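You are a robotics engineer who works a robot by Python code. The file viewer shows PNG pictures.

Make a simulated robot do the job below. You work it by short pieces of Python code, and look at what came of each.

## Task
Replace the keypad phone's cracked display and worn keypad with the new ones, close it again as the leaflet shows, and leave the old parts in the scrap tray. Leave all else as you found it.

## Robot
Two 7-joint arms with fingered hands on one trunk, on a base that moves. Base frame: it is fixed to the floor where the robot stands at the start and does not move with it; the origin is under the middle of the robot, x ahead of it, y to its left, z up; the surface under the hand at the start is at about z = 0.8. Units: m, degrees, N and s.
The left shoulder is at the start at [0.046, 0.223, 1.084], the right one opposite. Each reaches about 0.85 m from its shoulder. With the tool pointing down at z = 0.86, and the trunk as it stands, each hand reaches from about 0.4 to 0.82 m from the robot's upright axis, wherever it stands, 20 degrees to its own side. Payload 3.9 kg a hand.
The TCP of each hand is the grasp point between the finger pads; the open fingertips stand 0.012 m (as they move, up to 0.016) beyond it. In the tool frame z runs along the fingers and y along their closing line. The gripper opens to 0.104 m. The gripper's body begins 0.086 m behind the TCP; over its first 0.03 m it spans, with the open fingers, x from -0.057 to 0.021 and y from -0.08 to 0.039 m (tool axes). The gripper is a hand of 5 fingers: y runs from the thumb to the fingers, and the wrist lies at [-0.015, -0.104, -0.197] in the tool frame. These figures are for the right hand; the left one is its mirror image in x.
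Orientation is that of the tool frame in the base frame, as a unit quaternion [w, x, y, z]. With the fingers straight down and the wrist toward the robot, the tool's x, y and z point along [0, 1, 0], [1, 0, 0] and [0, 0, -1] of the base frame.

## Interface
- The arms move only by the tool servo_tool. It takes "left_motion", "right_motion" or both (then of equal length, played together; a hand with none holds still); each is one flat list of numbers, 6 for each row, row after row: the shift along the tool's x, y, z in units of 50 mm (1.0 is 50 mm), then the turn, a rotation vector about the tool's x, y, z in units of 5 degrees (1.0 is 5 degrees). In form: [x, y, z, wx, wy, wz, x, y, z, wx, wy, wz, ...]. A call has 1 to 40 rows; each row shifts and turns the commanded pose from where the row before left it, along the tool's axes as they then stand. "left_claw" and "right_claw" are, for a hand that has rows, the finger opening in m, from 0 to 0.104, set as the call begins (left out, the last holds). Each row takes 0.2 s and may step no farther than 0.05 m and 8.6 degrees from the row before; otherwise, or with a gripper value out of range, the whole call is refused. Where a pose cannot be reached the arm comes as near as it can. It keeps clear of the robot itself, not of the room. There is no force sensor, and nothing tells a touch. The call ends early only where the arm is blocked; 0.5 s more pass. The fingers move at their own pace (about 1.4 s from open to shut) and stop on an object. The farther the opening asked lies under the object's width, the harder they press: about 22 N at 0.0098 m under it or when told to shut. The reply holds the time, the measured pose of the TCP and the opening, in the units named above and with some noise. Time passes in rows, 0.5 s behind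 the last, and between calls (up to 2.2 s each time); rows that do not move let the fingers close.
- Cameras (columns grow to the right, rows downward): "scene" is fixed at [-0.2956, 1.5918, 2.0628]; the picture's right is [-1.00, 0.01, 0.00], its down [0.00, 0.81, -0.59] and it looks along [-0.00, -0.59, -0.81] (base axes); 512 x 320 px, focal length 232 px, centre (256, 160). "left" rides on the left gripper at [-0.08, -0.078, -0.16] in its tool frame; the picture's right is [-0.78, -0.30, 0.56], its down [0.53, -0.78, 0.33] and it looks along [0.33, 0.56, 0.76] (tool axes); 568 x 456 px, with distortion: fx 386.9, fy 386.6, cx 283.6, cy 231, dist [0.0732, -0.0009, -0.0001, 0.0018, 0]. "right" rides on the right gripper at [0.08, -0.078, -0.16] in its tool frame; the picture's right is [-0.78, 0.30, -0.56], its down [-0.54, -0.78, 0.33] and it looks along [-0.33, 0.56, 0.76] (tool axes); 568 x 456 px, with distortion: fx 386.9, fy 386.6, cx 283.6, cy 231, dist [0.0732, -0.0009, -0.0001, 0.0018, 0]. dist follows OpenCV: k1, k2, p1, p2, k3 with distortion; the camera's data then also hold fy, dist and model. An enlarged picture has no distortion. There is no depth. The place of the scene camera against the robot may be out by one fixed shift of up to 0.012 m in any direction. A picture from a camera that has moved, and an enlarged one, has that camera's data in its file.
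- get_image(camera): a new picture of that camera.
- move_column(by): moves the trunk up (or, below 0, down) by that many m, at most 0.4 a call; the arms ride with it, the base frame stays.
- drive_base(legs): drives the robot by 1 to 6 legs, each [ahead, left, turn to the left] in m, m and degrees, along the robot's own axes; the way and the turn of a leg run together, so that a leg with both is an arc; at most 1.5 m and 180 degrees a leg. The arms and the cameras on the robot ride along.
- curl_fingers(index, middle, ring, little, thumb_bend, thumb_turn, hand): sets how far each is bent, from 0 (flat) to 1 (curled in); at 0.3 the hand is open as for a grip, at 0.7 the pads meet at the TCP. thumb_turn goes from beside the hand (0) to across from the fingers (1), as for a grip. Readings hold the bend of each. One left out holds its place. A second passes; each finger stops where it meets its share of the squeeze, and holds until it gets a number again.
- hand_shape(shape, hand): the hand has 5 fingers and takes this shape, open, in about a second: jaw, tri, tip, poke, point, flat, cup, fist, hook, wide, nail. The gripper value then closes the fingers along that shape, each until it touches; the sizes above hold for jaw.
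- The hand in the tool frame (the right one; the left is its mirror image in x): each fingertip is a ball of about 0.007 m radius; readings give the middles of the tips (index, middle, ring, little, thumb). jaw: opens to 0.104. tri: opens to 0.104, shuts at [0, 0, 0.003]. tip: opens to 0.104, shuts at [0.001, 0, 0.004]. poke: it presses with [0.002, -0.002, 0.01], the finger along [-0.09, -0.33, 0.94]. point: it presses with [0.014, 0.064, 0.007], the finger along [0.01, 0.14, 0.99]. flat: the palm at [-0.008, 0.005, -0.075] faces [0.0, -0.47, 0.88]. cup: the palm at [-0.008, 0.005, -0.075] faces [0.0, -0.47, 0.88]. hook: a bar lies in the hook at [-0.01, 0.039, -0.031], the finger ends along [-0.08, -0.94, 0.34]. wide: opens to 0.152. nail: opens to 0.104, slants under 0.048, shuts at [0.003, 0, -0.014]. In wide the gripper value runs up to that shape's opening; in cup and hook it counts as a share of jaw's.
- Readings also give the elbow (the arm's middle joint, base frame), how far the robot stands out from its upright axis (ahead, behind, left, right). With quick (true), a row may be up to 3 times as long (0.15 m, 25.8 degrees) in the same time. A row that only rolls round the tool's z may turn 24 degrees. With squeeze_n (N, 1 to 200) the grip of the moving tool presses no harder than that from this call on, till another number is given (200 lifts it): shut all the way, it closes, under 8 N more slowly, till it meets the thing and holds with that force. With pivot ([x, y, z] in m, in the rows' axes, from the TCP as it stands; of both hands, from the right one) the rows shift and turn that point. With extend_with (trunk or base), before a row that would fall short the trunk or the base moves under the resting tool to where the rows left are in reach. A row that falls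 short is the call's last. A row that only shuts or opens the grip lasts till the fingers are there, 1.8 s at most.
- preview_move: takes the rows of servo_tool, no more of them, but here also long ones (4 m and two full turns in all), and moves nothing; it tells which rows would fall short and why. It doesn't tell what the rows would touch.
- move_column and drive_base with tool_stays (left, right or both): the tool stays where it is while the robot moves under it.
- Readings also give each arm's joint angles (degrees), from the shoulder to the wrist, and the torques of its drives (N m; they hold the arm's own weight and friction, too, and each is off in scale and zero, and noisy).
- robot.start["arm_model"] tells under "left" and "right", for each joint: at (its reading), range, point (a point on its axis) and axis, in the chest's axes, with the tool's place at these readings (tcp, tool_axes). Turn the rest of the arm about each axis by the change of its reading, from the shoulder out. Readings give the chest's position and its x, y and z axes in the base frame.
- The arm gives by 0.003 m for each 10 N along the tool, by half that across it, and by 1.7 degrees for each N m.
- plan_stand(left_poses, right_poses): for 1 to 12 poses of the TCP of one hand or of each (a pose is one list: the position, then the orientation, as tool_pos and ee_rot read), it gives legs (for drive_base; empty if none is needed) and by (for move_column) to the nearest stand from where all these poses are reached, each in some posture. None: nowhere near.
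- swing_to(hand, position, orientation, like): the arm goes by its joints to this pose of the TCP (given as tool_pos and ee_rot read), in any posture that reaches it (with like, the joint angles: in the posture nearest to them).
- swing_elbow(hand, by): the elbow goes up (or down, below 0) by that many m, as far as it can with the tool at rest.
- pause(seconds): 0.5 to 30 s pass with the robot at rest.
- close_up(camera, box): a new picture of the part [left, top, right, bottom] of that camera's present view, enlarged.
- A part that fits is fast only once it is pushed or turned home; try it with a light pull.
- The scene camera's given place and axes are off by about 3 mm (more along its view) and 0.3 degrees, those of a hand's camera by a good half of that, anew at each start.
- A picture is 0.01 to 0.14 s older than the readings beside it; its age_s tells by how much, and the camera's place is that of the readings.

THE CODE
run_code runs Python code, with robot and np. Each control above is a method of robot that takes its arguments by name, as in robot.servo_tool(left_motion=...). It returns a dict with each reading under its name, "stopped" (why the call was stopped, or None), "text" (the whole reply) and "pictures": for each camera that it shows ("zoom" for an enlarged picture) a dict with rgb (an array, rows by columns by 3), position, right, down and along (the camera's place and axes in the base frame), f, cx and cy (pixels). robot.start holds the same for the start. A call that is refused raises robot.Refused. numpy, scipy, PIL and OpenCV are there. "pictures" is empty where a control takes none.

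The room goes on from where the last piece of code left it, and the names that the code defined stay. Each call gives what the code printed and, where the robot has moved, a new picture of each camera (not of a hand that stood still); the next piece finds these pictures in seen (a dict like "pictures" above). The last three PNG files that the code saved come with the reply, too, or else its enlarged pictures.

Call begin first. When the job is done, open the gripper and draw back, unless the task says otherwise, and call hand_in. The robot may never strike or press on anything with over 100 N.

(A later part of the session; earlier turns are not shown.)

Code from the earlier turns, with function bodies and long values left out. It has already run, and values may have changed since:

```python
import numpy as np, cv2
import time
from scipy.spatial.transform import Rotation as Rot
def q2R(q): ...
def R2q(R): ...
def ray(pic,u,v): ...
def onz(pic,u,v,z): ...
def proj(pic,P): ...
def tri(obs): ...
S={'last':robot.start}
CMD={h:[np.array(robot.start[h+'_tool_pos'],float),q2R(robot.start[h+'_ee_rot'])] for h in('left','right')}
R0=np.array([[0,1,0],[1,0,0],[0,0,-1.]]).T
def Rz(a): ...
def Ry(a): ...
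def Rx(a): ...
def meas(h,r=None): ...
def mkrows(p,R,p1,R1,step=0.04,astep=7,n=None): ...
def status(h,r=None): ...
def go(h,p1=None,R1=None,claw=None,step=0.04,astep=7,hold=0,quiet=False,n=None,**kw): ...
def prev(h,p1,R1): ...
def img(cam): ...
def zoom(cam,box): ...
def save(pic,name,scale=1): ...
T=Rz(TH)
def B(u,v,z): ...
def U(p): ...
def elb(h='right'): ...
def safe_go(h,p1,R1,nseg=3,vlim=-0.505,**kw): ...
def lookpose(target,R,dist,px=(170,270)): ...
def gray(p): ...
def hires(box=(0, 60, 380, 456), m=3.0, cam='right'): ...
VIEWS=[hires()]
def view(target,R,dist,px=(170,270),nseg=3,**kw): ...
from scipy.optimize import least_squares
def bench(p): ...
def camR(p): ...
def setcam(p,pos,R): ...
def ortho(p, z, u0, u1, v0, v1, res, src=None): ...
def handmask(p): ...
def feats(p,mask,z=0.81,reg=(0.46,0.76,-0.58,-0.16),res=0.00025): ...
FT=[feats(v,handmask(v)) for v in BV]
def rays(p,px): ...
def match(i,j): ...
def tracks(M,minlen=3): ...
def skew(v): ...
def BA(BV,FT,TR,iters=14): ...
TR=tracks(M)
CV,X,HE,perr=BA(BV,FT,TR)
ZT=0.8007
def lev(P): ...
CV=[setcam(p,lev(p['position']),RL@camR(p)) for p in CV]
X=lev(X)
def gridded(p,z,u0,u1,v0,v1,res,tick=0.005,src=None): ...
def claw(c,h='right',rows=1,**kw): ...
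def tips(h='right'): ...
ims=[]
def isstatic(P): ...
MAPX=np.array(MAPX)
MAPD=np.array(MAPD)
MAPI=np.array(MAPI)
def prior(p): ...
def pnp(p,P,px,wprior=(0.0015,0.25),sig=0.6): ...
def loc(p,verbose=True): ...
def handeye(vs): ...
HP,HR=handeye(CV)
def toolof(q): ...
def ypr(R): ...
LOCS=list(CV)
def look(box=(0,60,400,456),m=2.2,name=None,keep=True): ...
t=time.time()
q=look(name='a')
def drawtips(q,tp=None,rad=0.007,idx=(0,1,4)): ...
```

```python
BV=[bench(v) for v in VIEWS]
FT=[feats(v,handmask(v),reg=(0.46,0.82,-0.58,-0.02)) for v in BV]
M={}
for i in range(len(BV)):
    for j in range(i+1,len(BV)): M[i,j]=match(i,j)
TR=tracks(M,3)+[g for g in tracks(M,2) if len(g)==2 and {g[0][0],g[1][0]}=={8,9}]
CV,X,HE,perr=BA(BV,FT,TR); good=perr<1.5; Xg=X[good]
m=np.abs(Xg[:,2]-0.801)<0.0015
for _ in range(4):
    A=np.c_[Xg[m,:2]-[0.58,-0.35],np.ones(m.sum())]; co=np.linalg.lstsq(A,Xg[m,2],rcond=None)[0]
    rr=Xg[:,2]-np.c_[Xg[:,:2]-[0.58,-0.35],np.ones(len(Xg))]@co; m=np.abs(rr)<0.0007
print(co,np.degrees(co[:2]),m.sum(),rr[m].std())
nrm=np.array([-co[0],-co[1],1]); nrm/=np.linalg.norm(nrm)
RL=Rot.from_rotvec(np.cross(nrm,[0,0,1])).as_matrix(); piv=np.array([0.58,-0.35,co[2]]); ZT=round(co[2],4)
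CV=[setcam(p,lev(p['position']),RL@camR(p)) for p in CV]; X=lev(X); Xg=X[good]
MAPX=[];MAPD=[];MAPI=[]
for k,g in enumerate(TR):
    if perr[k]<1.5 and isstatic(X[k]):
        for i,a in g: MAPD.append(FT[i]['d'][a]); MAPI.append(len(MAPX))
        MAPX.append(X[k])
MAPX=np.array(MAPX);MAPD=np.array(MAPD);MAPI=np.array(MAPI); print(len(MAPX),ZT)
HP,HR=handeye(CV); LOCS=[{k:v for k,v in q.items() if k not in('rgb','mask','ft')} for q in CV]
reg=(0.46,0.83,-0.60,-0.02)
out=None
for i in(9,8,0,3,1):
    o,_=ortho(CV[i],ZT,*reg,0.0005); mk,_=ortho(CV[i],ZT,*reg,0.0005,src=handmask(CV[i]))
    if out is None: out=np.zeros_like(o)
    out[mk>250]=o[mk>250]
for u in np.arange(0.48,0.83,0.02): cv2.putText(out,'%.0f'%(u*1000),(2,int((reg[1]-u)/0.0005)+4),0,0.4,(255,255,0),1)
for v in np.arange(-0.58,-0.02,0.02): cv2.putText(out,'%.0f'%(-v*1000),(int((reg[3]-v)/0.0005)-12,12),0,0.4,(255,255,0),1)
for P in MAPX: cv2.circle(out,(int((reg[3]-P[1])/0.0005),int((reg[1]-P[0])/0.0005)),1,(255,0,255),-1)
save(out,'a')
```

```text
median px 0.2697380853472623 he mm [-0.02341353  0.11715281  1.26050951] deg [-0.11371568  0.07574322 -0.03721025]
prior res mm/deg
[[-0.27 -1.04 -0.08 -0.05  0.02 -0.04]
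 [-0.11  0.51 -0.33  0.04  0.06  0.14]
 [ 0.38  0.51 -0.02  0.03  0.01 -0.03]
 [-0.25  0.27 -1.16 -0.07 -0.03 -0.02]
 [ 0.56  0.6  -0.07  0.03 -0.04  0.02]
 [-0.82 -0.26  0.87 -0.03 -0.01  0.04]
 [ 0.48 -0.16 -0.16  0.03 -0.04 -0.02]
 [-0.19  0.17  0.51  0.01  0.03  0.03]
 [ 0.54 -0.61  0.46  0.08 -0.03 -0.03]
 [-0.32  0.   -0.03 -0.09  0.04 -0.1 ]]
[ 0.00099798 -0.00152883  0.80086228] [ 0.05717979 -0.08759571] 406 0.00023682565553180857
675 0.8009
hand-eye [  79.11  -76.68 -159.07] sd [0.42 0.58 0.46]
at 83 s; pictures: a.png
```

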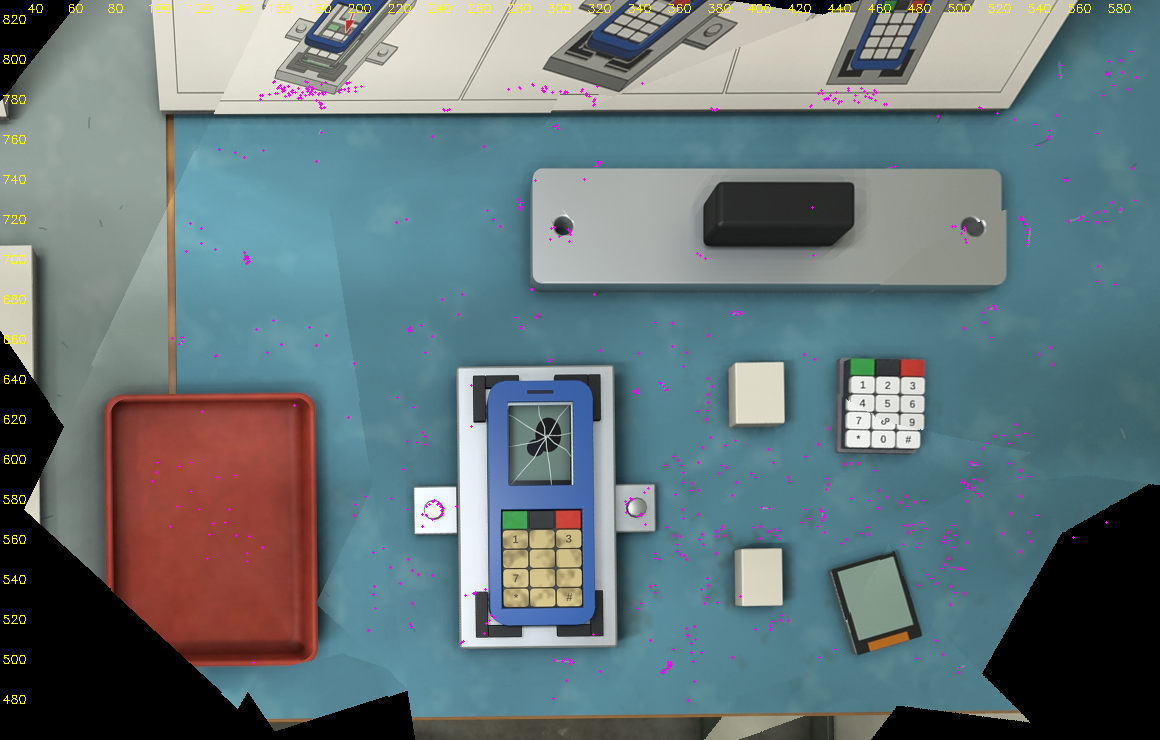

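```python
from scipy.ndimage import map_coordinates, gaussian_filter1d
def pose(u,v,z,yaw=0,rx=0,ry=0): return np.array([u,v,z],float),Rz(yaw)@Ry(ry)@Rx(rx)
def pinfo(ps):
    e=Rot.from_matrix(ps[1]).as_euler('ZYX',degrees=True)
    return 'u %.2f v %.2f h %.2f yaw %.2f ry %.2f rx %.2f'%(ps[0][0]*1000,ps[0][1]*1000,(ps[0][2]-ZT)*1000,*e)
def edgepts(q,A,Bp,rng=0.001,n=12,feat=None,sign=0):
    # find the image edge near segment A-B; returns pixel points, strength
    ts=np.linspace(0,1,n); P=A[None]+ts[:,None]*(Bp-A)[None]; px=proj(q,P)
    t=px[-1]-px[0]; t/=np.linalg.norm(t); nn=np.array([-t[1],t[0]])
    r=rng*q['f']/np.dot(P.mean(0)-q['position'],q['along']); s=np.arange(-r-2,r+2.01,0.25)
    G=px[:,None,None,:]+s[None,:,None,None]*nn+np.array([-2,-1,0,1,2.])[None,None,:,None]*t
    prof=np.stack([map_coordinates(q['rgb'][...,c].astype(np.float32) if False else q['rgb'][...,c],[G[...,1],G[...,0]],order=1,output=np.float32,mode='nearest').mean(2) for c in range(3)],-1)
    g=gaussian_filter1d(prof,3,axis=1,order=1)*4
    mag=np.linalg.norm(g,axis=2) if feat is None else (np.abs(g@np.array(feat)) if sign==0 else sign*(g@np.array(feat)))
    mag[:,:8]=0; mag[:,-8:]=0
    k=mag.argmax(1); i=np.arange(n); a,b,c=mag[i,k-1],mag[i,k],mag[i,np.minimum(k+1,len(s)-1)]
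    off=s[k]+0.25*0.5*(a-c)/np.minimum(a-2*b+c,-1e-6)
    H,W=q['rgb'].shape[:2]
    ok=(k>8)&(k<len(s)-9)&(px[:,0]>5)&(px[:,0]<W-5)&(px[:,1]>5)&(px[:,1]<H-5)
    return px+off[:,None]*nn,b*ok,nn,ts
def linefit(views,ps,axis,c,lo,hi,z,rng=0.001,feat=None,sign=0,fixz=False,thr=4):
    # edge along part axis (0: along x at y=c; 1: along y at x=c), mm units; returns c, z, slope(deg)
    def seg(c,z,sl):
        a=[[lo,c+sl*(lo-hi)/2,z],[hi,c+sl*(hi-lo)/2,z]] if axis==0 else [[c-sl*(lo-hi)/2,lo,z],[c-sl*(hi-lo)/2,hi,z]]
        return np.array(a)/1000@ps[1].T+ps[0]
    x=np.array([c,z,0.])
    for it in range(2):
        A,Bp=seg(*x); obs=[(q,)+edgepts(q,A,Bp,rng/(1+it),feat=feat,sign=sign) for q in views]
        def f(x):
            A,Bp=seg(*x); return np.concatenate([(((proj(q,A+ts[:,None]*(Bp-A))-e)@nn)*(b>thr)) for q,e,b,nn,ts in obs]+[[(x[1]-z)*(100 if fixz else 0.05)]])
        r=least_squares(f,x,loss='cauchy',f_scale=0.4); x=r.x
    return round(x[0],2),round(x[1],2),round(np.degrees(x[2]),2),round(float(np.median(np.abs(r.fun))),2)
PH=pose(0.5755,-0.2872,ZT,0.5)
vs=[CV[i] for i in(1,2,3,4,5,7)]
BL=[-0.7,0,0.7]
for n,a in dict(right=(0,-24,-35,35),top=(1,56,-12,12),kp_top=(1,-3,-15,15),kp_bot=(1,-48,-15,15),kp_l=(0,18.3,-45,-6),kp_r=(0,-18.3,-45,-6),w_top=(1,46,-12,12),w_bot=(1,8,-12,12),w_l=(0,15,11,43),w_r=(0,-15,11,43)).items():
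    print(n,linefit(vs,PH,*a,28.2,feat=BL))
print('left',linefit([CV[1]],PH,0,24,-35,35,28.2,fixz=True,feat=BL),'bottom',linefit([CV[1],CV[4]],PH,1,-56,-12,12,28.2,fixz=True,feat=BL))
print('skirt left',linefit([CV[i] for i in(3,4,5,7,8)],PH,0,24,-30,30,21,feat=BL),'skirt bottom',linefit([CV[i] for i in(2,5,7)],PH,1,-56,-7,7,21,feat=BL))
```

```text
right (np.float64(-23.39), np.float64(28.5), np.float64(0.16), 0.03)
top (np.float64(55.67), np.float64(28.52), np.float64(0.29), 0.12)
kp_top (np.float64(-3.37), np.float64(28.56), np.float64(-0.65), 0.24)
kp_bot (np.float64(-48.29), np.float64(28.64), np.float64(0.23), 0.17)
kp_l (np.float64(19.01), np.float64(28.45), np.float64(0.24), 0.09)
kp_r (np.float64(-17.91), np.float64(28.6), np.float64(0.32), 0.18)
w_top (np.float64(46.25), np.float64(28.35), np.float64(0.11), 0.12)
w_bot (np.float64(7.88), np.float64(28.46), np.float64(0.17), 0.1)
w_l (np.float64(15.6), np.float64(28.54), np.float64(0.13), 0.08)
w_r (np.float64(-14.31), np.float64(28.44), np.float64(0.15), 0.16)
left (np.float64(24.74), np.float64(28.2), np.float64(0.03), 0.06) bottom (np.float64(-56.33), np.float64(28.2), np.float64(-0.03), 0.09)
skirt left (np.float64(24.66), np.float64(20.8), np.float64(0.13), 0.05) skirt bottom (np.float64(-55.74), np.float64(19.0), np.float64(-0.13), 0.17)
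at 83 s; pictures: none, as the robot has not moved
```

```python
PH=pose(0.57517,-0.28658,ZT,0.67)
def ph(x,y,h): return PH[0]+PH[1]@np.array([x,y,h])/1000
def toph(P): return (PH[1].T@(np.array(P)-PH[0]))*1000
OFF=[np.array([0.0003,-0.0003,0.0012]),np.eye(3)]   # vision = cmd + OFF
def go(h,p1=None,R1=None,claw=None,step=0.04,astep=7,hold=0,quiet=False,n=None,**kw):
    p,R=CMD[h]
    p1=p.copy() if p1 is None else np.array(p1,float); R1=R.copy() if R1 is None else R1
    rows=mkrows(p,R,p1,R1,step,astep,n)+[[0]*6]*hold
    for i in range(0,len(rows),40):
        a={h+'_motion':[float(x) for rr in rows[i:i+40] for x in rr]}
        if claw is not None and i==0: a[h+'_claw']=float(claw)
        r=robot.servo_tool(**a,**kw); S['last']=r
        if r['stopped']:
            print('STOPPED',r['stopped']); print(r['text'][:300]); CMD[h]=list(meas(h,r)); raise RuntimeError('stopped')
    CMD[h]=[p1,R1]; pm,Rm=meas(h,r)
    extra=[l for l in r['text'].split('\n') if not l.startswith(('clock','left','right','trunk','robot x','stands','chest'))]
    if extra: print('NOTE',extra)
    if np.linalg.norm(pm-p1)>0.009 or np.degrees(Rot.from_matrix(Rm.T@R1).magnitude())>2.5:
        status(h,r); CMD[h]=[pm,Rm]; raise RuntimeError('fell short')
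    if not quiet: status(h,r)
    return r
def mv(P=None,R=None,**kw):
    # move in map coordinates
    kw.setdefault('quiet',True)
    r=go('right',None if P is None else T@(np.array(P)-OFF[0]),None if R is None else T@OFF[1].T@R,**kw)
    if elb()[1]<-0.49: print('elbow near wall',elb())
    return r
def cur(): return U(CMD['right'][0])+OFF[0],OFF[1]@T.T@CMD['right'][1]
def mvrel(du=0,dv=0,dz=0,**kw): return mv(cur()[0]+np.array([du,dv,dz])/1000,**kw)
def sync(q):
    tp,tR=toolof(q); OFF[0]=tp-U(q['cmd'][0]); OFF[1]=tR@(T.T@q['cmd'][1]).T
def RT(yaw): return Rz(yaw)@R0
def travel(P,R,nseg=3):
    p,R_=cur(); rv=Rot.from_matrix(R_.T@R).as_rotvec()
    for i in range(1,nseg+1):
        mv(p+(np.array(P)-p)*i/nseg,R_@Rot.from_rotvec(rv*i/nseg).as_matrix())
        if elb()[1]<-0.505: raise RuntimeError('elbow')
    print('elbow',elb().round(3),'joints',S['last']['right_joint angles'])
S['last']=robot.hand_shape(shape='tri',hand='right')
travel(ph(0,0,120),RT(-90+0.67),4)
claw(0.064,rows=3)
prev('right',B(0.70,-0.22,0.812),T@RT(-90))
mv(ph(0,0,55),step=0.02,hold=1)
q=look(name='a'); sync(q); print(S['last']['right_joint angles'])
```

```text
elbow [ 0.352 -0.387  1.212] joints [-39.9, 126.9, 36.8, 98.4, 88.4, -99.4, 140.2]
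right hand would fall short: row 5 (row 5: joint 1, 2 at its end (1 is at the shoulder); short by 0.024 m and 0.0 degrees; another posture of the arm reaches the last pose; with extend_with the robot looks for a place from which the rows are in reach)
right fingertips at the last pose, as now bent (base frame): [[0.589, -0.473, 0.811], [0.572, -0.467, 0.81], [0.572, -0.418, 0.87], [0.562, -0.412, 0.876], [0.606, -0.395, 0.811]]
loc: 91/114 inliers, med 0.51 px, corr [ 0.84  0.51  0.4  -0.06 -0.03 -0.02]
tool by vision [ 573.74 -287.7   856.13] [-8.954e+01  1.400e-01  7.000e-02] | read [ 574.1 -288.   856.1] [-89.59   0.09   0.13] | cmd [ 574.9 -286.3  854.7] [-89.33   0.     0.  ]
[-47.5, 127.5, 34.8, 98.8, 85.6, -92.1, 145.1]
at 94 s; pictures: scene, right, a.png
```

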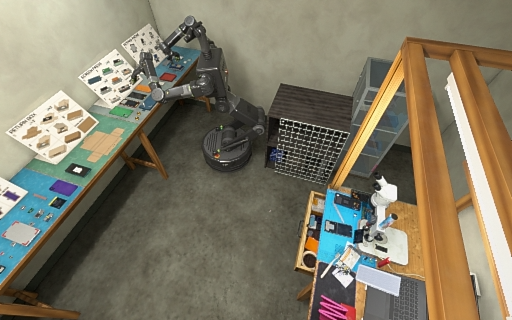

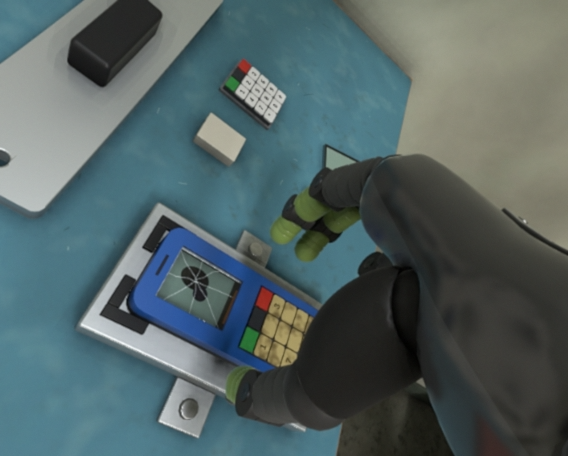

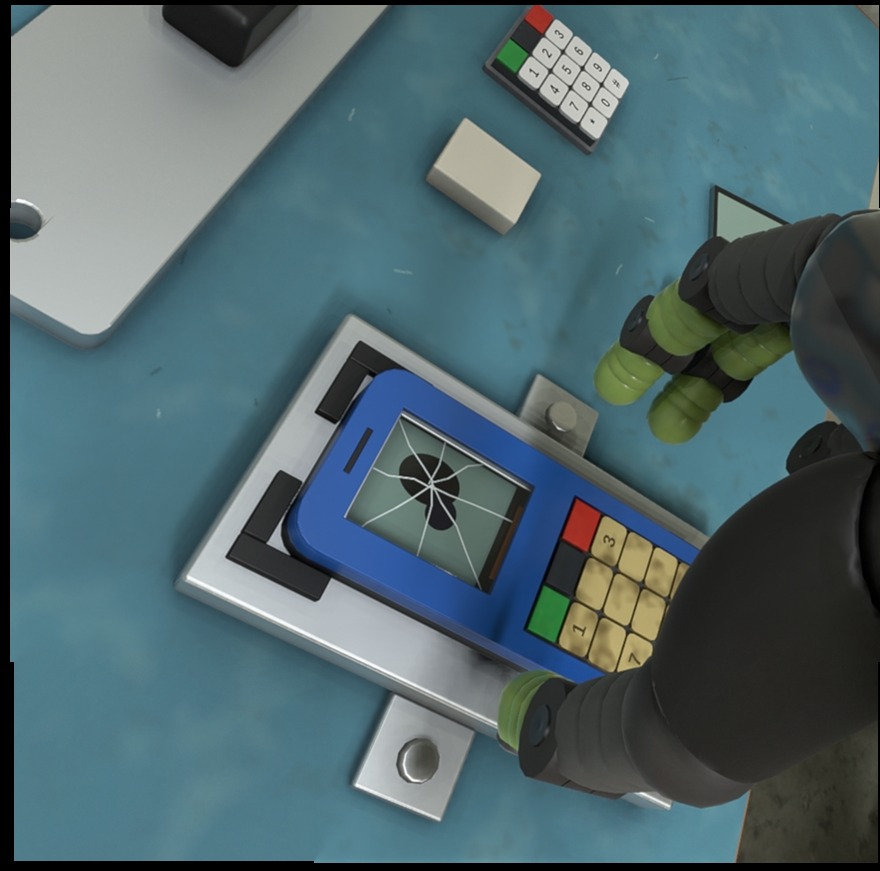

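```python
prev('right',B(0.70,-0.21,0.812),T@RT(0))
mv(ph(0,0,29.8),RT(-90+0.67),step=0.008,hold=2)
q=look(name='a'); sync(q); tp,tR=toolof(q); print(toph(tp).round(2))
print([toph(tp+tR@t).round(1) for t in tips()[[0,1,4]]], S['last']['right_joint angles'],S['last']['right_joint torques'])
```

```text
every row is in reach
right fingertips at the last pose, as now bent (base frame): [[0.637, -0.427, 0.811], [0.631, -0.444, 0.81], [0.582, -0.444, 0.87], [0.576, -0.454, 0.876], [0.559, -0.41, 0.811]]
loc: 88/109 inliers, med 0.53 px, corr [-1.07 -1.17  0.67 -0.1  -0.02  0.08]
tool by vision [ 575.63 -285.26  830.99] [-8.905e+01  7.000e-02  1.500e-01] | read [ 575.4 -285.4  830.2] [-8.912e+01  7.000e-02  2.500e-01] | cmd [ 576.3 -285.2  829.3] [-8.912e+01 -1.400e-01 -7.000e-02]
[ 0.47  1.31 30.09]
[array([ 10.1, -39.3,  27.5]), array([ -8.1, -37.8,  26.4]), array([ 0.5, 42. , 27.2])] [-51.1, 128.6, 34.5, 97.9, 84.6, -89.0, 146.4] [11.1, 5.05, 7.34, -1.47, -0.29, -0.88, 0.1]
at 95 s; pictures: scene, right, a.png
```

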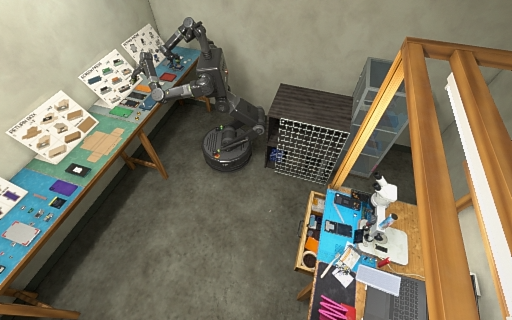

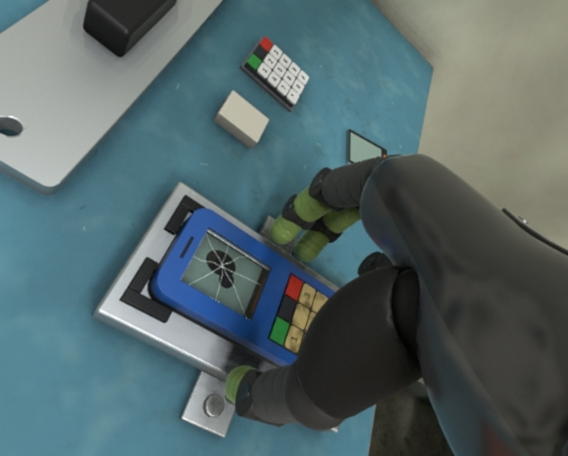

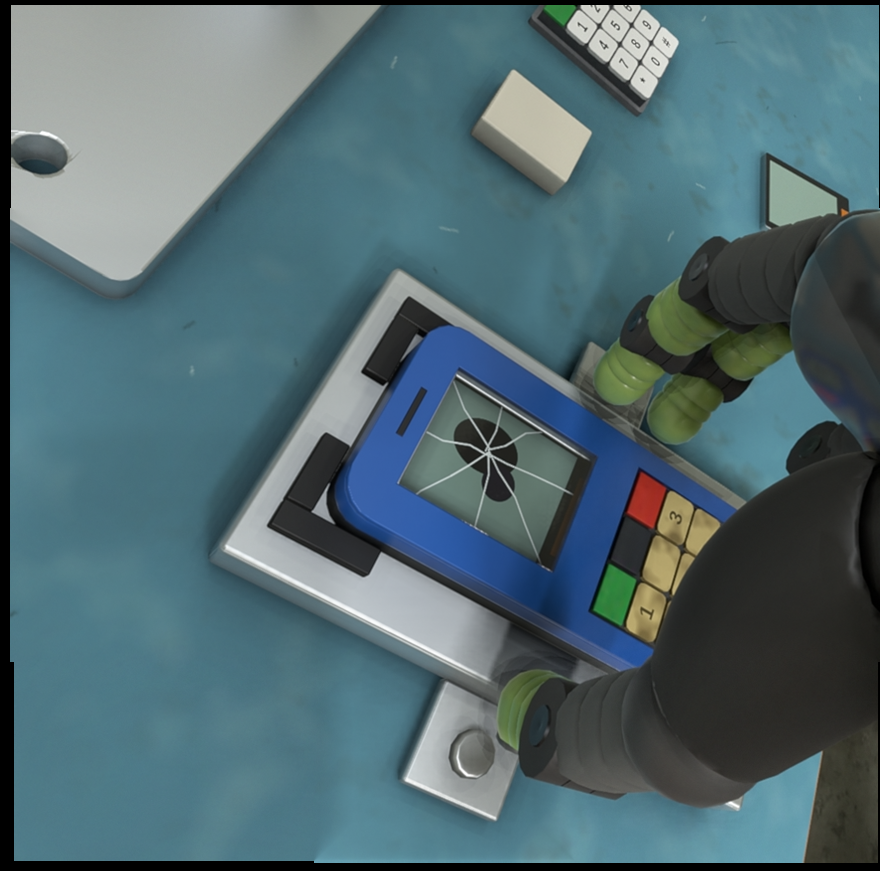

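```python
mv(ph(0,0.2,29.2),RT(-90+0.67),hold=2)
q=look(); tp,tR=toolof(q); print(toph(tp).round(2))
r=claw(0.052,rows=2); print(r['right_finger_gap'])
r=claw(0.0,rows=1,squeeze_n=10); r=robot.pause(seconds=0.6); S['last']=r; print(r['right_finger_gap'],r['right_joint torques'])
q=look(name='a'); sync(q); tp,tR=toolof(q); print(toph(tp).round(2))
print([toph(tp+tR@t).round(1) for t in tips()[[0,1,4]]])
```

```text
loc: 74/100 inliers, med 0.40 px, corr [-0.77 -0.2   0.69 -0.07 -0.13 -0.04]
tool by vision [ 575.97 -286.19  829.48] [-89.54   0.09  -0.29] | read [ 576.  -285.2  827.9] [-89.7    0.15  -0.21] | cmd [ 575.8 -286.3  828.4] [-89.4   -0.21  -0.22]
[ 0.81  0.38 28.58]
0.0516
0.0428 [10.94, 5.46, 7.8, -1.73, -0.27, -0.67, 0.09]
loc: 82/100 inliers, med 0.48 px, corr [-0.71 -0.18  0.69 -0.07 -0.11 -0.05]
tool by vision [ 575.65 -286.62  829.85] [-8.956e+01  6.000e-02 -3.100e-01] | read [ 575.7 -285.7  828.2] [-8.97e+01  4.00e-02 -2.30e-01] | cmd [ 575.8 -286.3  828.4] [-89.4   -0.21  -0.22]
[ 0.48 -0.05 28.95]
[array([  9.3, -28.8,  24.9]), array([ -9.4, -29.7,  25. ]), array([ 0.6, 29. , 25.9])]
at 98 s; pictures: scene, right, a.png
```

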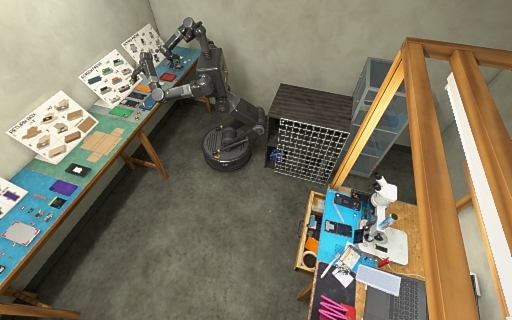

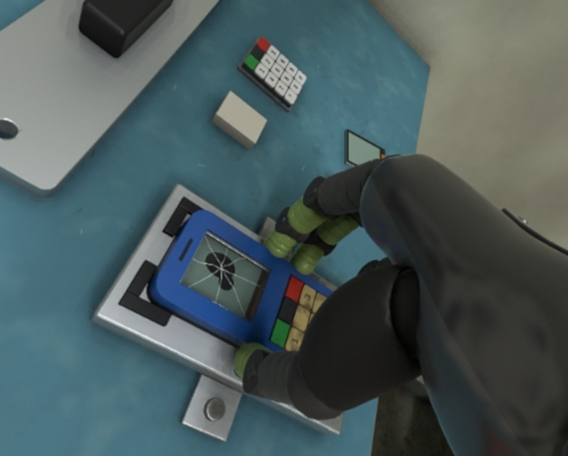

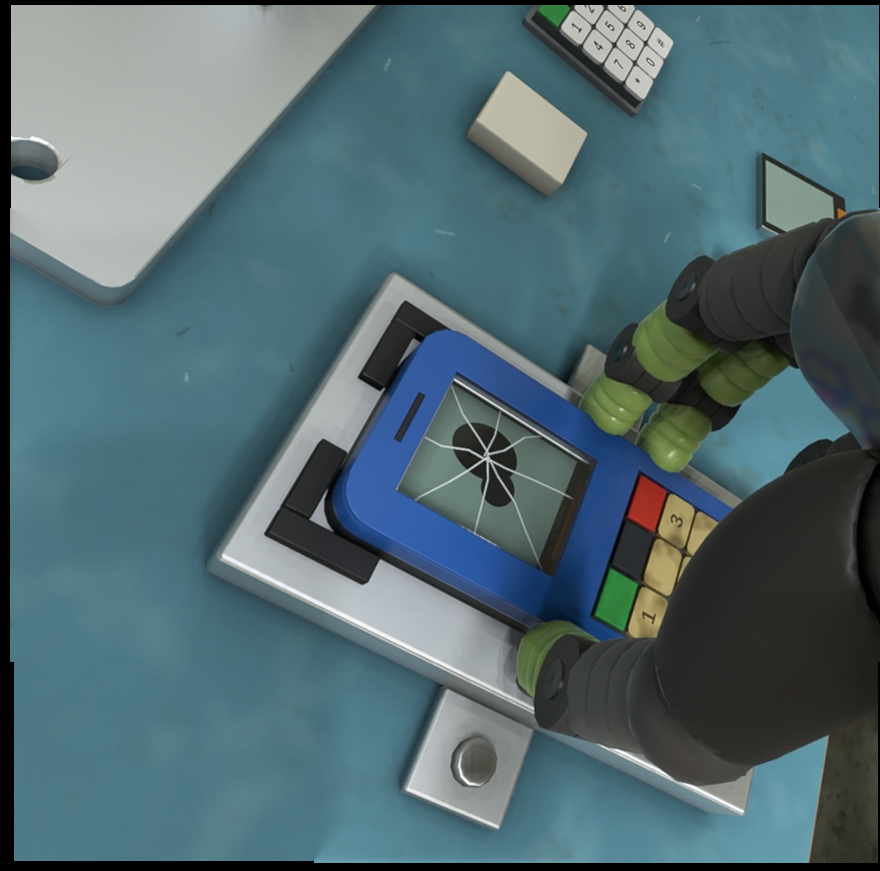

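```python
def rect(x0,x1,y0,y1,z=0): return [((x0,y0,z),(x1,y0,z)),((x1,y0,z),(x1,y1,z)),((x1,y1,z),(x0,y1,z)),((x0,y1,z),(x0,y0,z))]
def overlay(q,items,crop=None,scale=2):
    im=q['rgb']; x0,y0=0,0
    if crop: x0,y0,x1,y1=crop; im=im[y0:y1,x0:x1]
    im=cv2.resize(np.ascontiguousarray(im),None,fx=scale,fy=scale,interpolation=cv2.INTER_CUBIC)
    for ps,segs,col in items:
        for s in segs:
            P=np.array(s[:2],float)/1000@ps[1].T+ps[0]; px=(proj(q,P)-[x0,y0]+0.5)*scale-0.5
            cv2.line(im,tuple((px[0]*16).astype(int).tolist()),tuple((px[1]*16).astype(int).tolist()),col,1,cv2.LINE_AA,4)
    return im
def fitpose(qs,ps,segs,dof='xyzabc',rngs=(0.002,0.001,0.0005,0.0004),thr=4,verbose=True,prior_s=(3,3,3,3,3,3)):
    # segs: (A,B,feat,sign) in mm, part frame; dof: x y z, a=rx b=ry c=yaw
    if isinstance(qs,dict): qs=[qs]
    idx=['xyzabc'.index(c) for c in dof]; x=np.zeros(len(idx))
    def mk(x):
        d=np.zeros(6); d[idx]=x; return ps[0]+d[:3]/1000,Rot.from_rotvec(np.radians(d[3:])).as_matrix()@ps[1]
    for rng in rngs:
        p_=mk(x); obs=[]
        for q in qs:
            for s in segs:
                A,Bp=np.array(s[:2],float)/1000@p_[1].T+p_[0]; n=max(4,int(np.linalg.norm(A-Bp)/0.0012))
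                e,b,nn,ts=edgepts(q,A,Bp,rng,n,feat=s[2] if len(s)>2 else None,sign=s[3] if len(s)>3 else 0)
                a,bb=np.array(s[:2],float)/1000; k=b>thr
                if k.sum()>1: obs.append((q,e[k],nn,a+ts[k,None]*(bb-a)))
        def f(x):
            p_=mk(x); return np.concatenate([(proj(q,L@p_[1].T+p_[0])-e)@nn*(1160/q['f']) for q,e,nn,L in obs]+[0.3*x/np.array(prior_s)[idx]])
        r=least_squares(f,x,loss='cauchy',f_scale=max(0.5,rng*1000)); x=r.x
    res=r.fun[:-len(idx)]; out=mk(x)
    if verbose:
        J=r.jac; sd=np.sqrt(np.diag(np.linalg.inv(J.T@J)))*0.5
        print('fit',pinfo(out),'| n',len(res),'in',int((np.abs(res)<1).sum()),'med %.2f'%np.median(np.abs(res)),'sd',sd.round(2))
    return out
def relph(ps):
    e=Rot.from_matrix(PH[1].T@ps[1]).as_euler('ZYX',degrees=True); p=toph(ps[0])
    print('   in phone frame: x %.2f y %.2f h %.2f yaw %.2f ry %.2f rx %.2f'%(*p,*e)); return p,e
COVER=[((-45,-24,0),(-16,-24,0),BL),((18,-24,0),(46,-24,0),BL),((56,-14,0),(56,14,0),BL),((46.6,-14,0),(46.6,14,0),BL),((8.2,-14,0),(8.2,14,0),BL),((9,15,0),(46,15,0),BL),((9,-15,0),(46,-15,0),BL),
       ((-3,-18,0),(-3,18,0),BL),((-25,-18.45,0),(-4,-18.45,0),BL),((-18,18.45,0),(-4,18.45,0),BL),((12,24,-7.7),(46,24,-7.7),BL)]
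cp=fitpose(q,(ph(0,0,28.5),PH[1]),COVER); relph(cp)
mvrel(dz=4,step=0.001,hold=2); print(S['last']['right_finger_gap'],S['last']['right_joint torques'])
q=look(); tp,tR=toolof(q); print(toph(tp).round(2))
cp=fitpose(q,(ph(0,0,31),PH[1]),COVER); relph(cp)
save(overlay(q,[(cp,COVER,(255,0,0))],(180,250,780,780)),'a')
```

```text
fit u 575.28 v -286.43 h 28.97 yaw 0.60 ry 0.10 rx 0.31 | n 247 in 232 med 0.25 sd [0.03 0.04 0.08 0.11 0.12 0.07]
   in phone frame: x 0.12 y 0.15 h 28.97 yaw -0.07 ry 0.10 rx 0.31
0.0424 [12.67, 5.97, 8.65, -2.14, -0.61, -1.44, 0.18]
loc: 83/99 inliers, med 0.56 px, corr [ 0.27 -1.03 -0.26 -0.12 -0.05  0.01]
tool by vision [ 575.54 -286.68  831.74] [-8.954e+01  6.000e-02 -1.900e-01] | read [ 575.1 -286.8  832.2] [-8.97e+01  4.00e-02 -2.30e-01] | cmd [ 575.8 -286.3  832.4] [-89.4   -0.21  -0.22]
[ 0.37 -0.1  30.84]
fit u 575.28 v -286.39 h 29.20 yaw 0.60 ry 0.09 rx 0.33 | n 247 in 238 med 0.24 sd [0.03 0.04 0.08 0.12 0.12 0.07]
   in phone frame: x 0.11 y 0.19 h 29.20 yaw -0.07 ry 0.09 rx 0.33
at 100 s; pictures: scene, a.png
```

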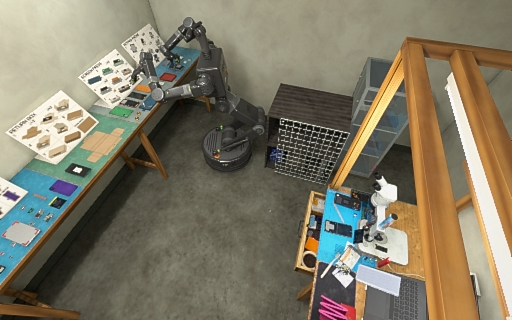

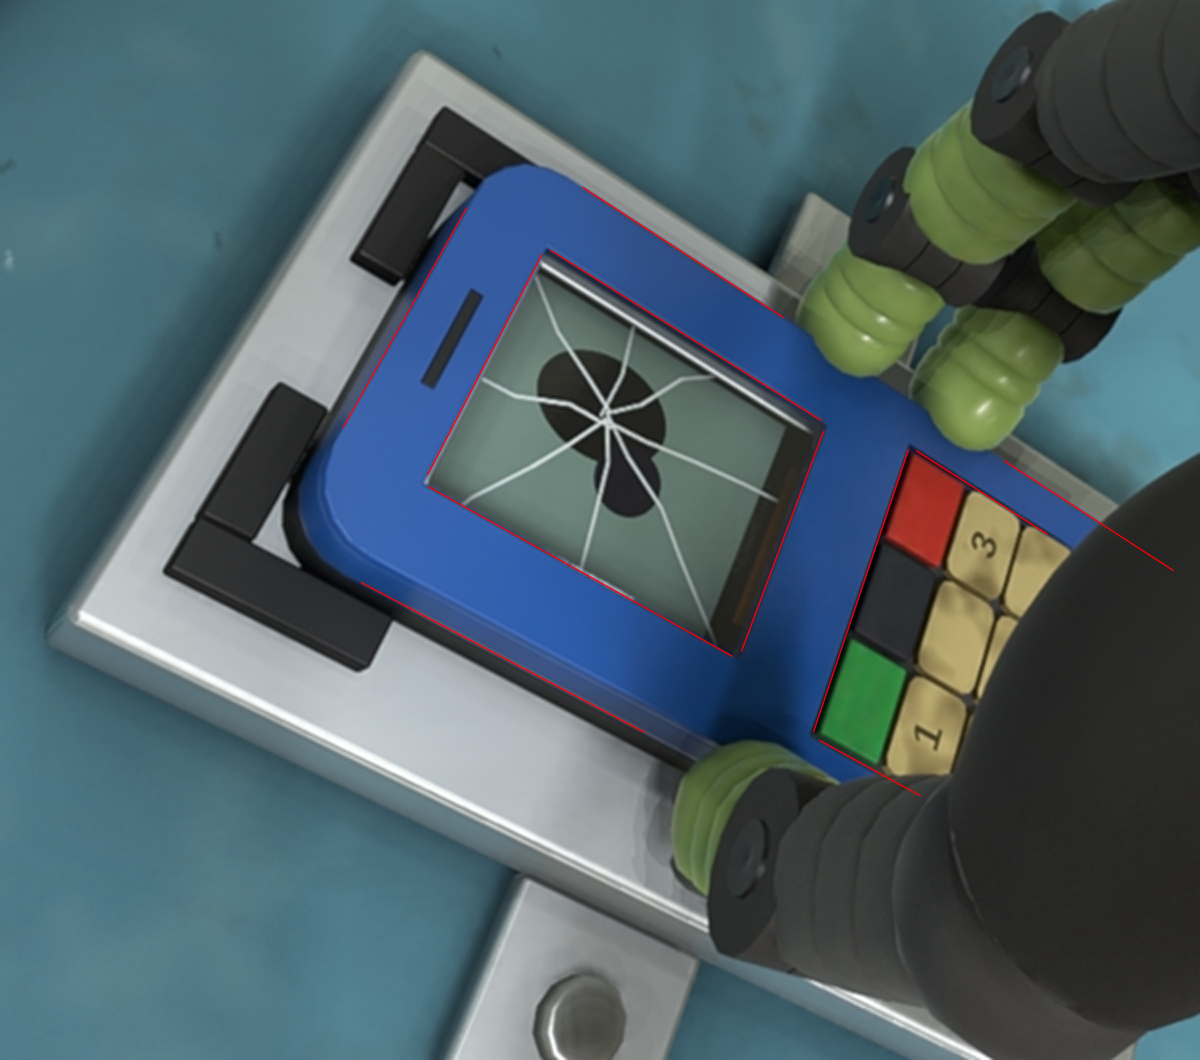

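```python
def tipsph(q,idx=(0,1,4)):
    tp,tR=toolof(q); return np.array([toph(tp+tR@t).round(1) for t in q['tips'][list(idx)]]).tolist()
print(tipsph(q))
r=claw(0.0,rows=2,squeeze_n=18); print(r['right_finger_gap'],r['right_joint torques'])
for k in range(2):
    mvrel(dz=2,step=0.001,hold=1); print(S['last']['right_finger_gap'],S['last']['right_joint torques'])
    q=look(); tp,tR=toolof(q); print(toph(tp).round(2),tipsph(q))
    cp=fitpose(q,(cp[0]+[0,0,0.001],PH[1]),COVER); p_,e_=relph(cp)
    if p_[2]>30.5: break
save(overlay(q,[(cp,COVER,(255,0,0))],(180,250,780,780)),'a')
```

```text
[[9.2, -28.8, 26.7], [-9.5, -29.8, 26.8], [0.5, 29.0, 27.8]]
0.0414 [12.38, 6.4, 8.52, -2.18, -0.57, -1.38, 0.13]
0.0405 [10.67, 5.92, 7.38, -1.78, -0.3, -0.83, 0.13]
loc: 73/100 inliers, med 0.51 px, corr [ 0.81  0.21  0.13  0.02 -0.1  -0.07]
tool by vision [ 575.6  -286.29  835.88] [-8.95e+01 -3.00e-02 -2.10e-01] | read [ 576.8 -286.7  836.7] [-89.46   0.15  -0.21] | cmd [ 575.8 -286.3  834.4] [-89.4   -0.21  -0.22]
[ 0.43  0.29 34.98] [[8.7, -27.6, 31.0], [-8.3, -28.3, 30.7], [0.5, 29.4, 32.0]]
fit u 575.11 v -285.90 h 34.26 yaw 0.43 ry -0.39 rx 0.68 | n 245 in 225 med 0.24 sd [0.03 0.04 0.09 0.1  0.1  0.05]
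   in phone frame: x -0.05 y 0.68 h 34.26 yaw -0.24 ry -0.39 rx 0.68
at 101 s; pictures: scene, right, a.png
```

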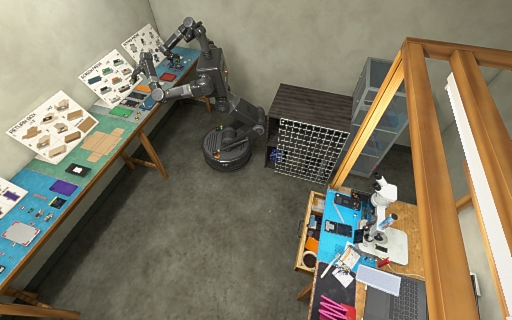

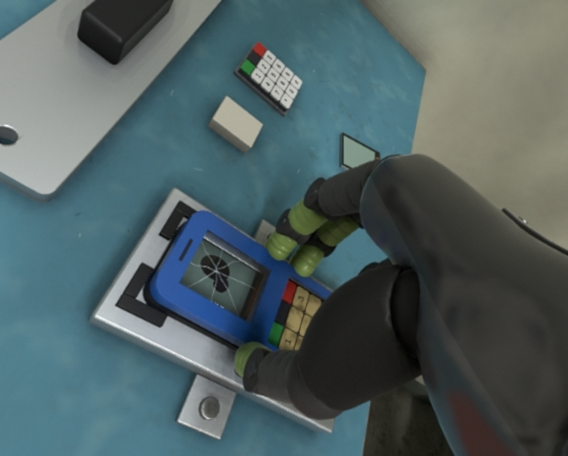

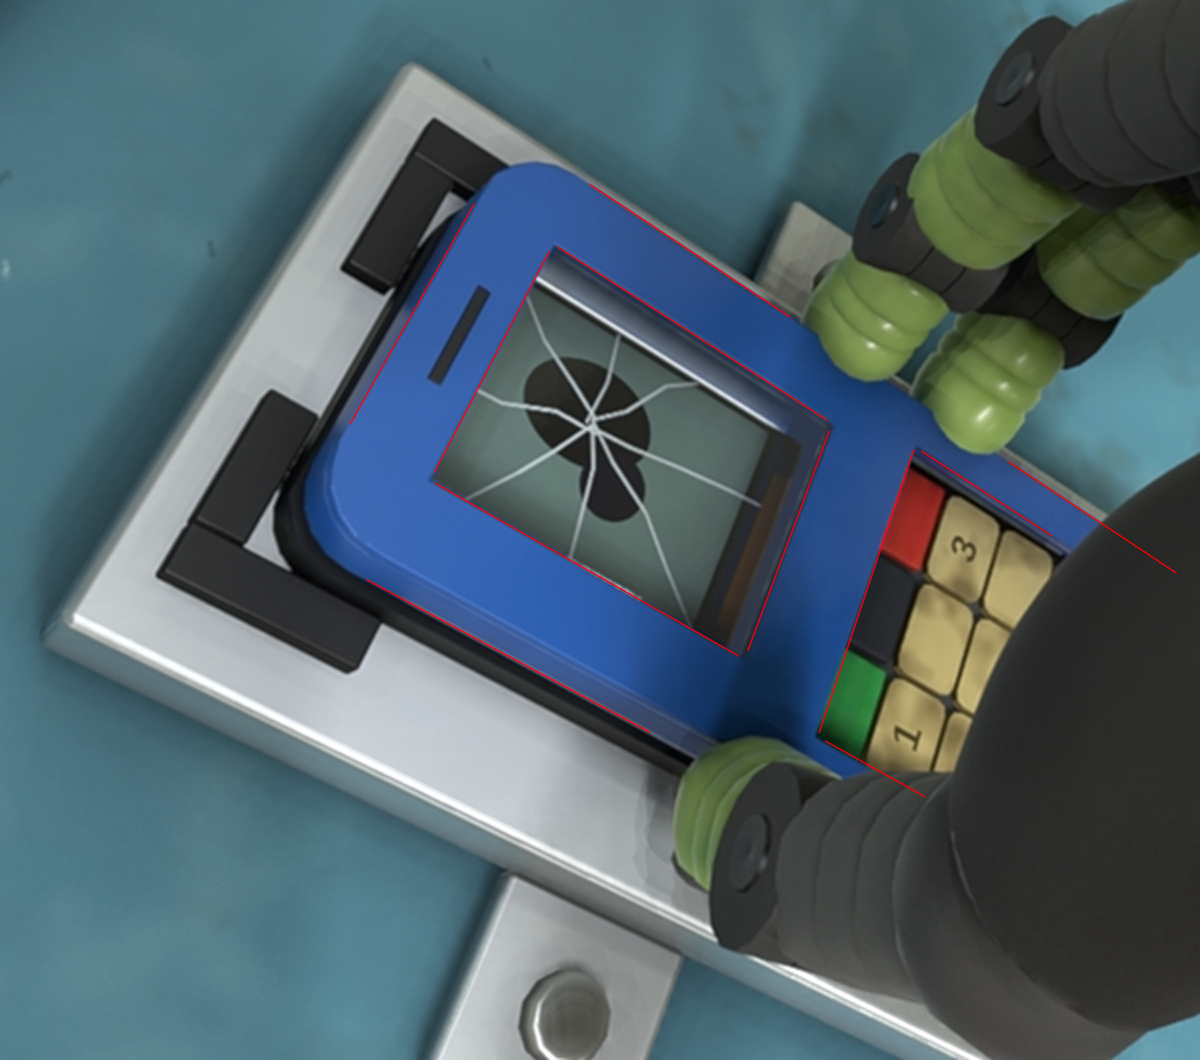

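```python
mvrel(dz=10,step=0.003)
r=claw(0.0,rows=2,squeeze_n=10); print(r['right_finger_gap'])
mvrel(dz=45,step=0.012,hold=1)
q=look(name='a'); sync(q); tp,tR=toolof(q)
cp=fitpose(q,(tp+[-0.0004,0.0004,-0.0007],PH[1]),COVER); relph(cp)
INH=(tR.T@(cp[0]-tp),tR.T@cp[1]); print(INH[0]*1000)
```

```text
0.0014
loc: 107/122 inliers, med 0.54 px, corr [-0.04 -0.93 -0.67 -0.1   0.01 -0.1 ]
tool by vision [ 575.64 -287.06  890.99] [-8.947e+01  2.000e-02 -1.900e-01] | read [ 576.4 -286.5  890.3] [-89.46   0.15  -0.21] | cmd [ 575.8 -286.3  889.4] [-89.4   -0.21  -0.22]
fit u 576.61 v -286.93 h 90.46 yaw 5.76 ry -8.86 rx 1.34 | n 38 in 25 med 0.43 sd [0.11 0.13 0.25 0.25 0.23 0.14]
   in phone frame: x 1.43 y -0.37 h 90.46 yaw 5.09 ry -8.86 rx 1.34
[ 0.97055498 -0.11558062 -0.36996156]
at 105 s; pictures: scene, right, a.png
```

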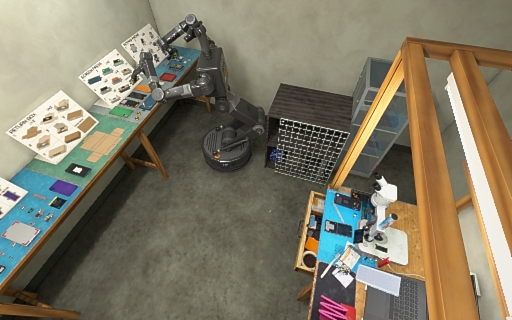

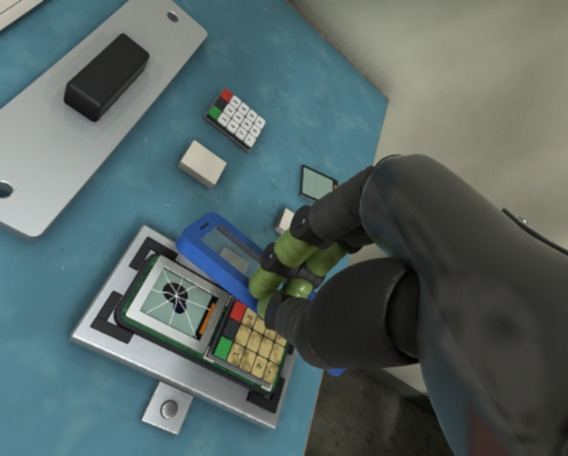

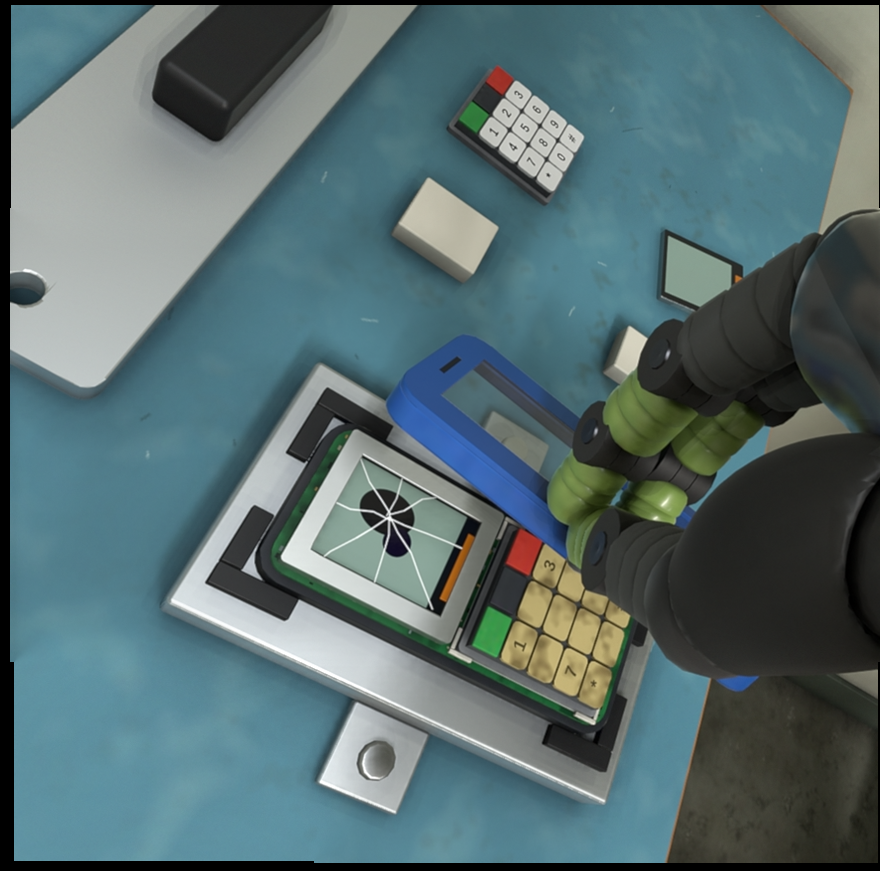

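```python
q2=hires((150,180,370,400),4.0); q2=setcam(q2,q['position'],camR(q)); save(q2,'a')
print(tipsph(q), S['last']['right_bend'])
z=zoom('scene',[150,45,205,90]); save(z,'b',2)
```

```text
[[9.9, -6.5, 87.4], [-8.5, -6.6, 85.7], [-0.2, 0.9, 87.9]] [0.71, 0.7, 1.0, 1.0, 0.7, 1.0]
at 105 s; pictures: a.png, b.png
```

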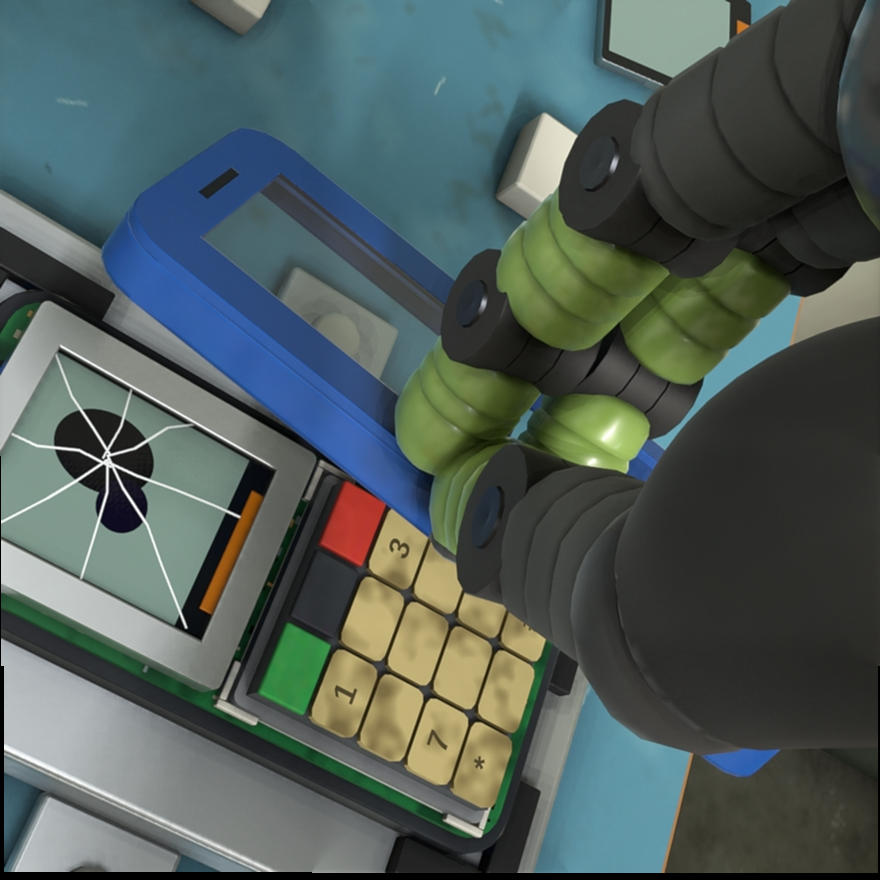

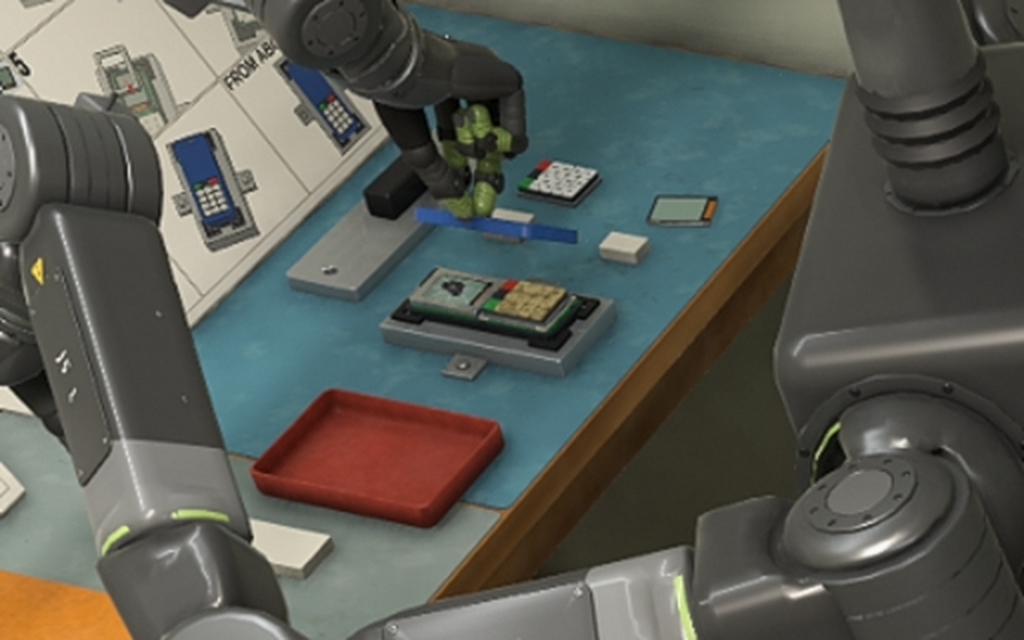

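```python
def fitpts(q,ps,L,px,extra=None):
    L=np.array(L,float)/1000
    def mk(x): return ps[0]+x[:3]/1000,Rot.from_rotvec(np.radians(x[3:])).as_matrix()@ps[1]
    def f(x):
        p_=mk(x); return np.r_[(proj(q,L@p_[1].T+p_[0])-np.array(px)).ravel(),x*0.05,[] if extra is None else extra(p_)]
    r=least_squares(f,np.zeros(6)); print(r.fun[:2*len(L)].round(1)); return mk(r.x)
g=(ph(0,-22,68),PH[1]@Rx(38))
def ex(p_):
    return [0.5*((p_[0]+p_[1]@[0,0.021,0]-ph(0,-6,82))*1000)[k] for k in range(3)]
cp=fitpts(q2,g,[(46.6,15,0),(46.6,-15,0),(51.3,0,0)],[(202,237),(281,173),(219,183)],ex); relph(cp)
C2=[((22,-24,0),(46,-24,0),BL),((56,-14,0),(56,14,0),BL),((46.6,-14,0),(46.6,14,0),BL),((14,15,0),(46,15,0),BL),((24,-15,0),(46,-15,0),BL),((8,24,-7.7),(46,24,-7.7),BL)]
cp=fitpose(q2,cp,C2,prior_s=(10,)*6); relph(cp)
def rrect(a,b,r,z):
    pts=[]
    for cx,cy,a0 in((a-r,b-r,0),(-a+r,b-r,90),(-a+r,-b+r,180),(a-r,-b+r,270)):
        pts+=[(cx+r*np.cos(np.radians(a0+t)),cy+r*np.sin(np.radians(a0+t)),z) for t in range(0,91,15)]
    return [(pts[i],pts[(i+1)%len(pts)]) for i in range(len(pts))]
COVERD=rrect(56,24,8,0)+rrect(56,24,8,-7.7)+rect(8.2,46.6,-15,15)+rect(-48,-3,-18.45,18.45)
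save(overlay(q2,[(cp,COVERD,(255,0,0))],scale=1),'a')
tp,tR=toolof(q)
print('tips in cover frame',[(cp[1].T@(tp+tR@t-cp[0])*1000).round(1) for t in q['tips'][[0,1,4]]])
```

```text
[ 0.5  0.   0.6  0.1 -1.1 -0.2]
   in phone frame: x -6.28 y -22.18 h 70.39 yaw -13.22 ry 12.82 rx 31.01
fit u 571.02 v -302.92 h 77.47 yaw -13.92 ry 11.53 rx 31.64 | n 131 in 116 med 0.18 sd [0.12 0.32 0.6  0.14 0.15 0.1 ]
   in phone frame: x -4.34 y -16.29 h 77.47 yaw -14.59 ry 11.53 rx 31.64
tips in cover frame [array([ 9.1, 17.4,  3.4]), array([-7.9, 10.7,  1.4]), array([-2.4, 20.4, -0.7])]
at 105 s; pictures: a.png
```

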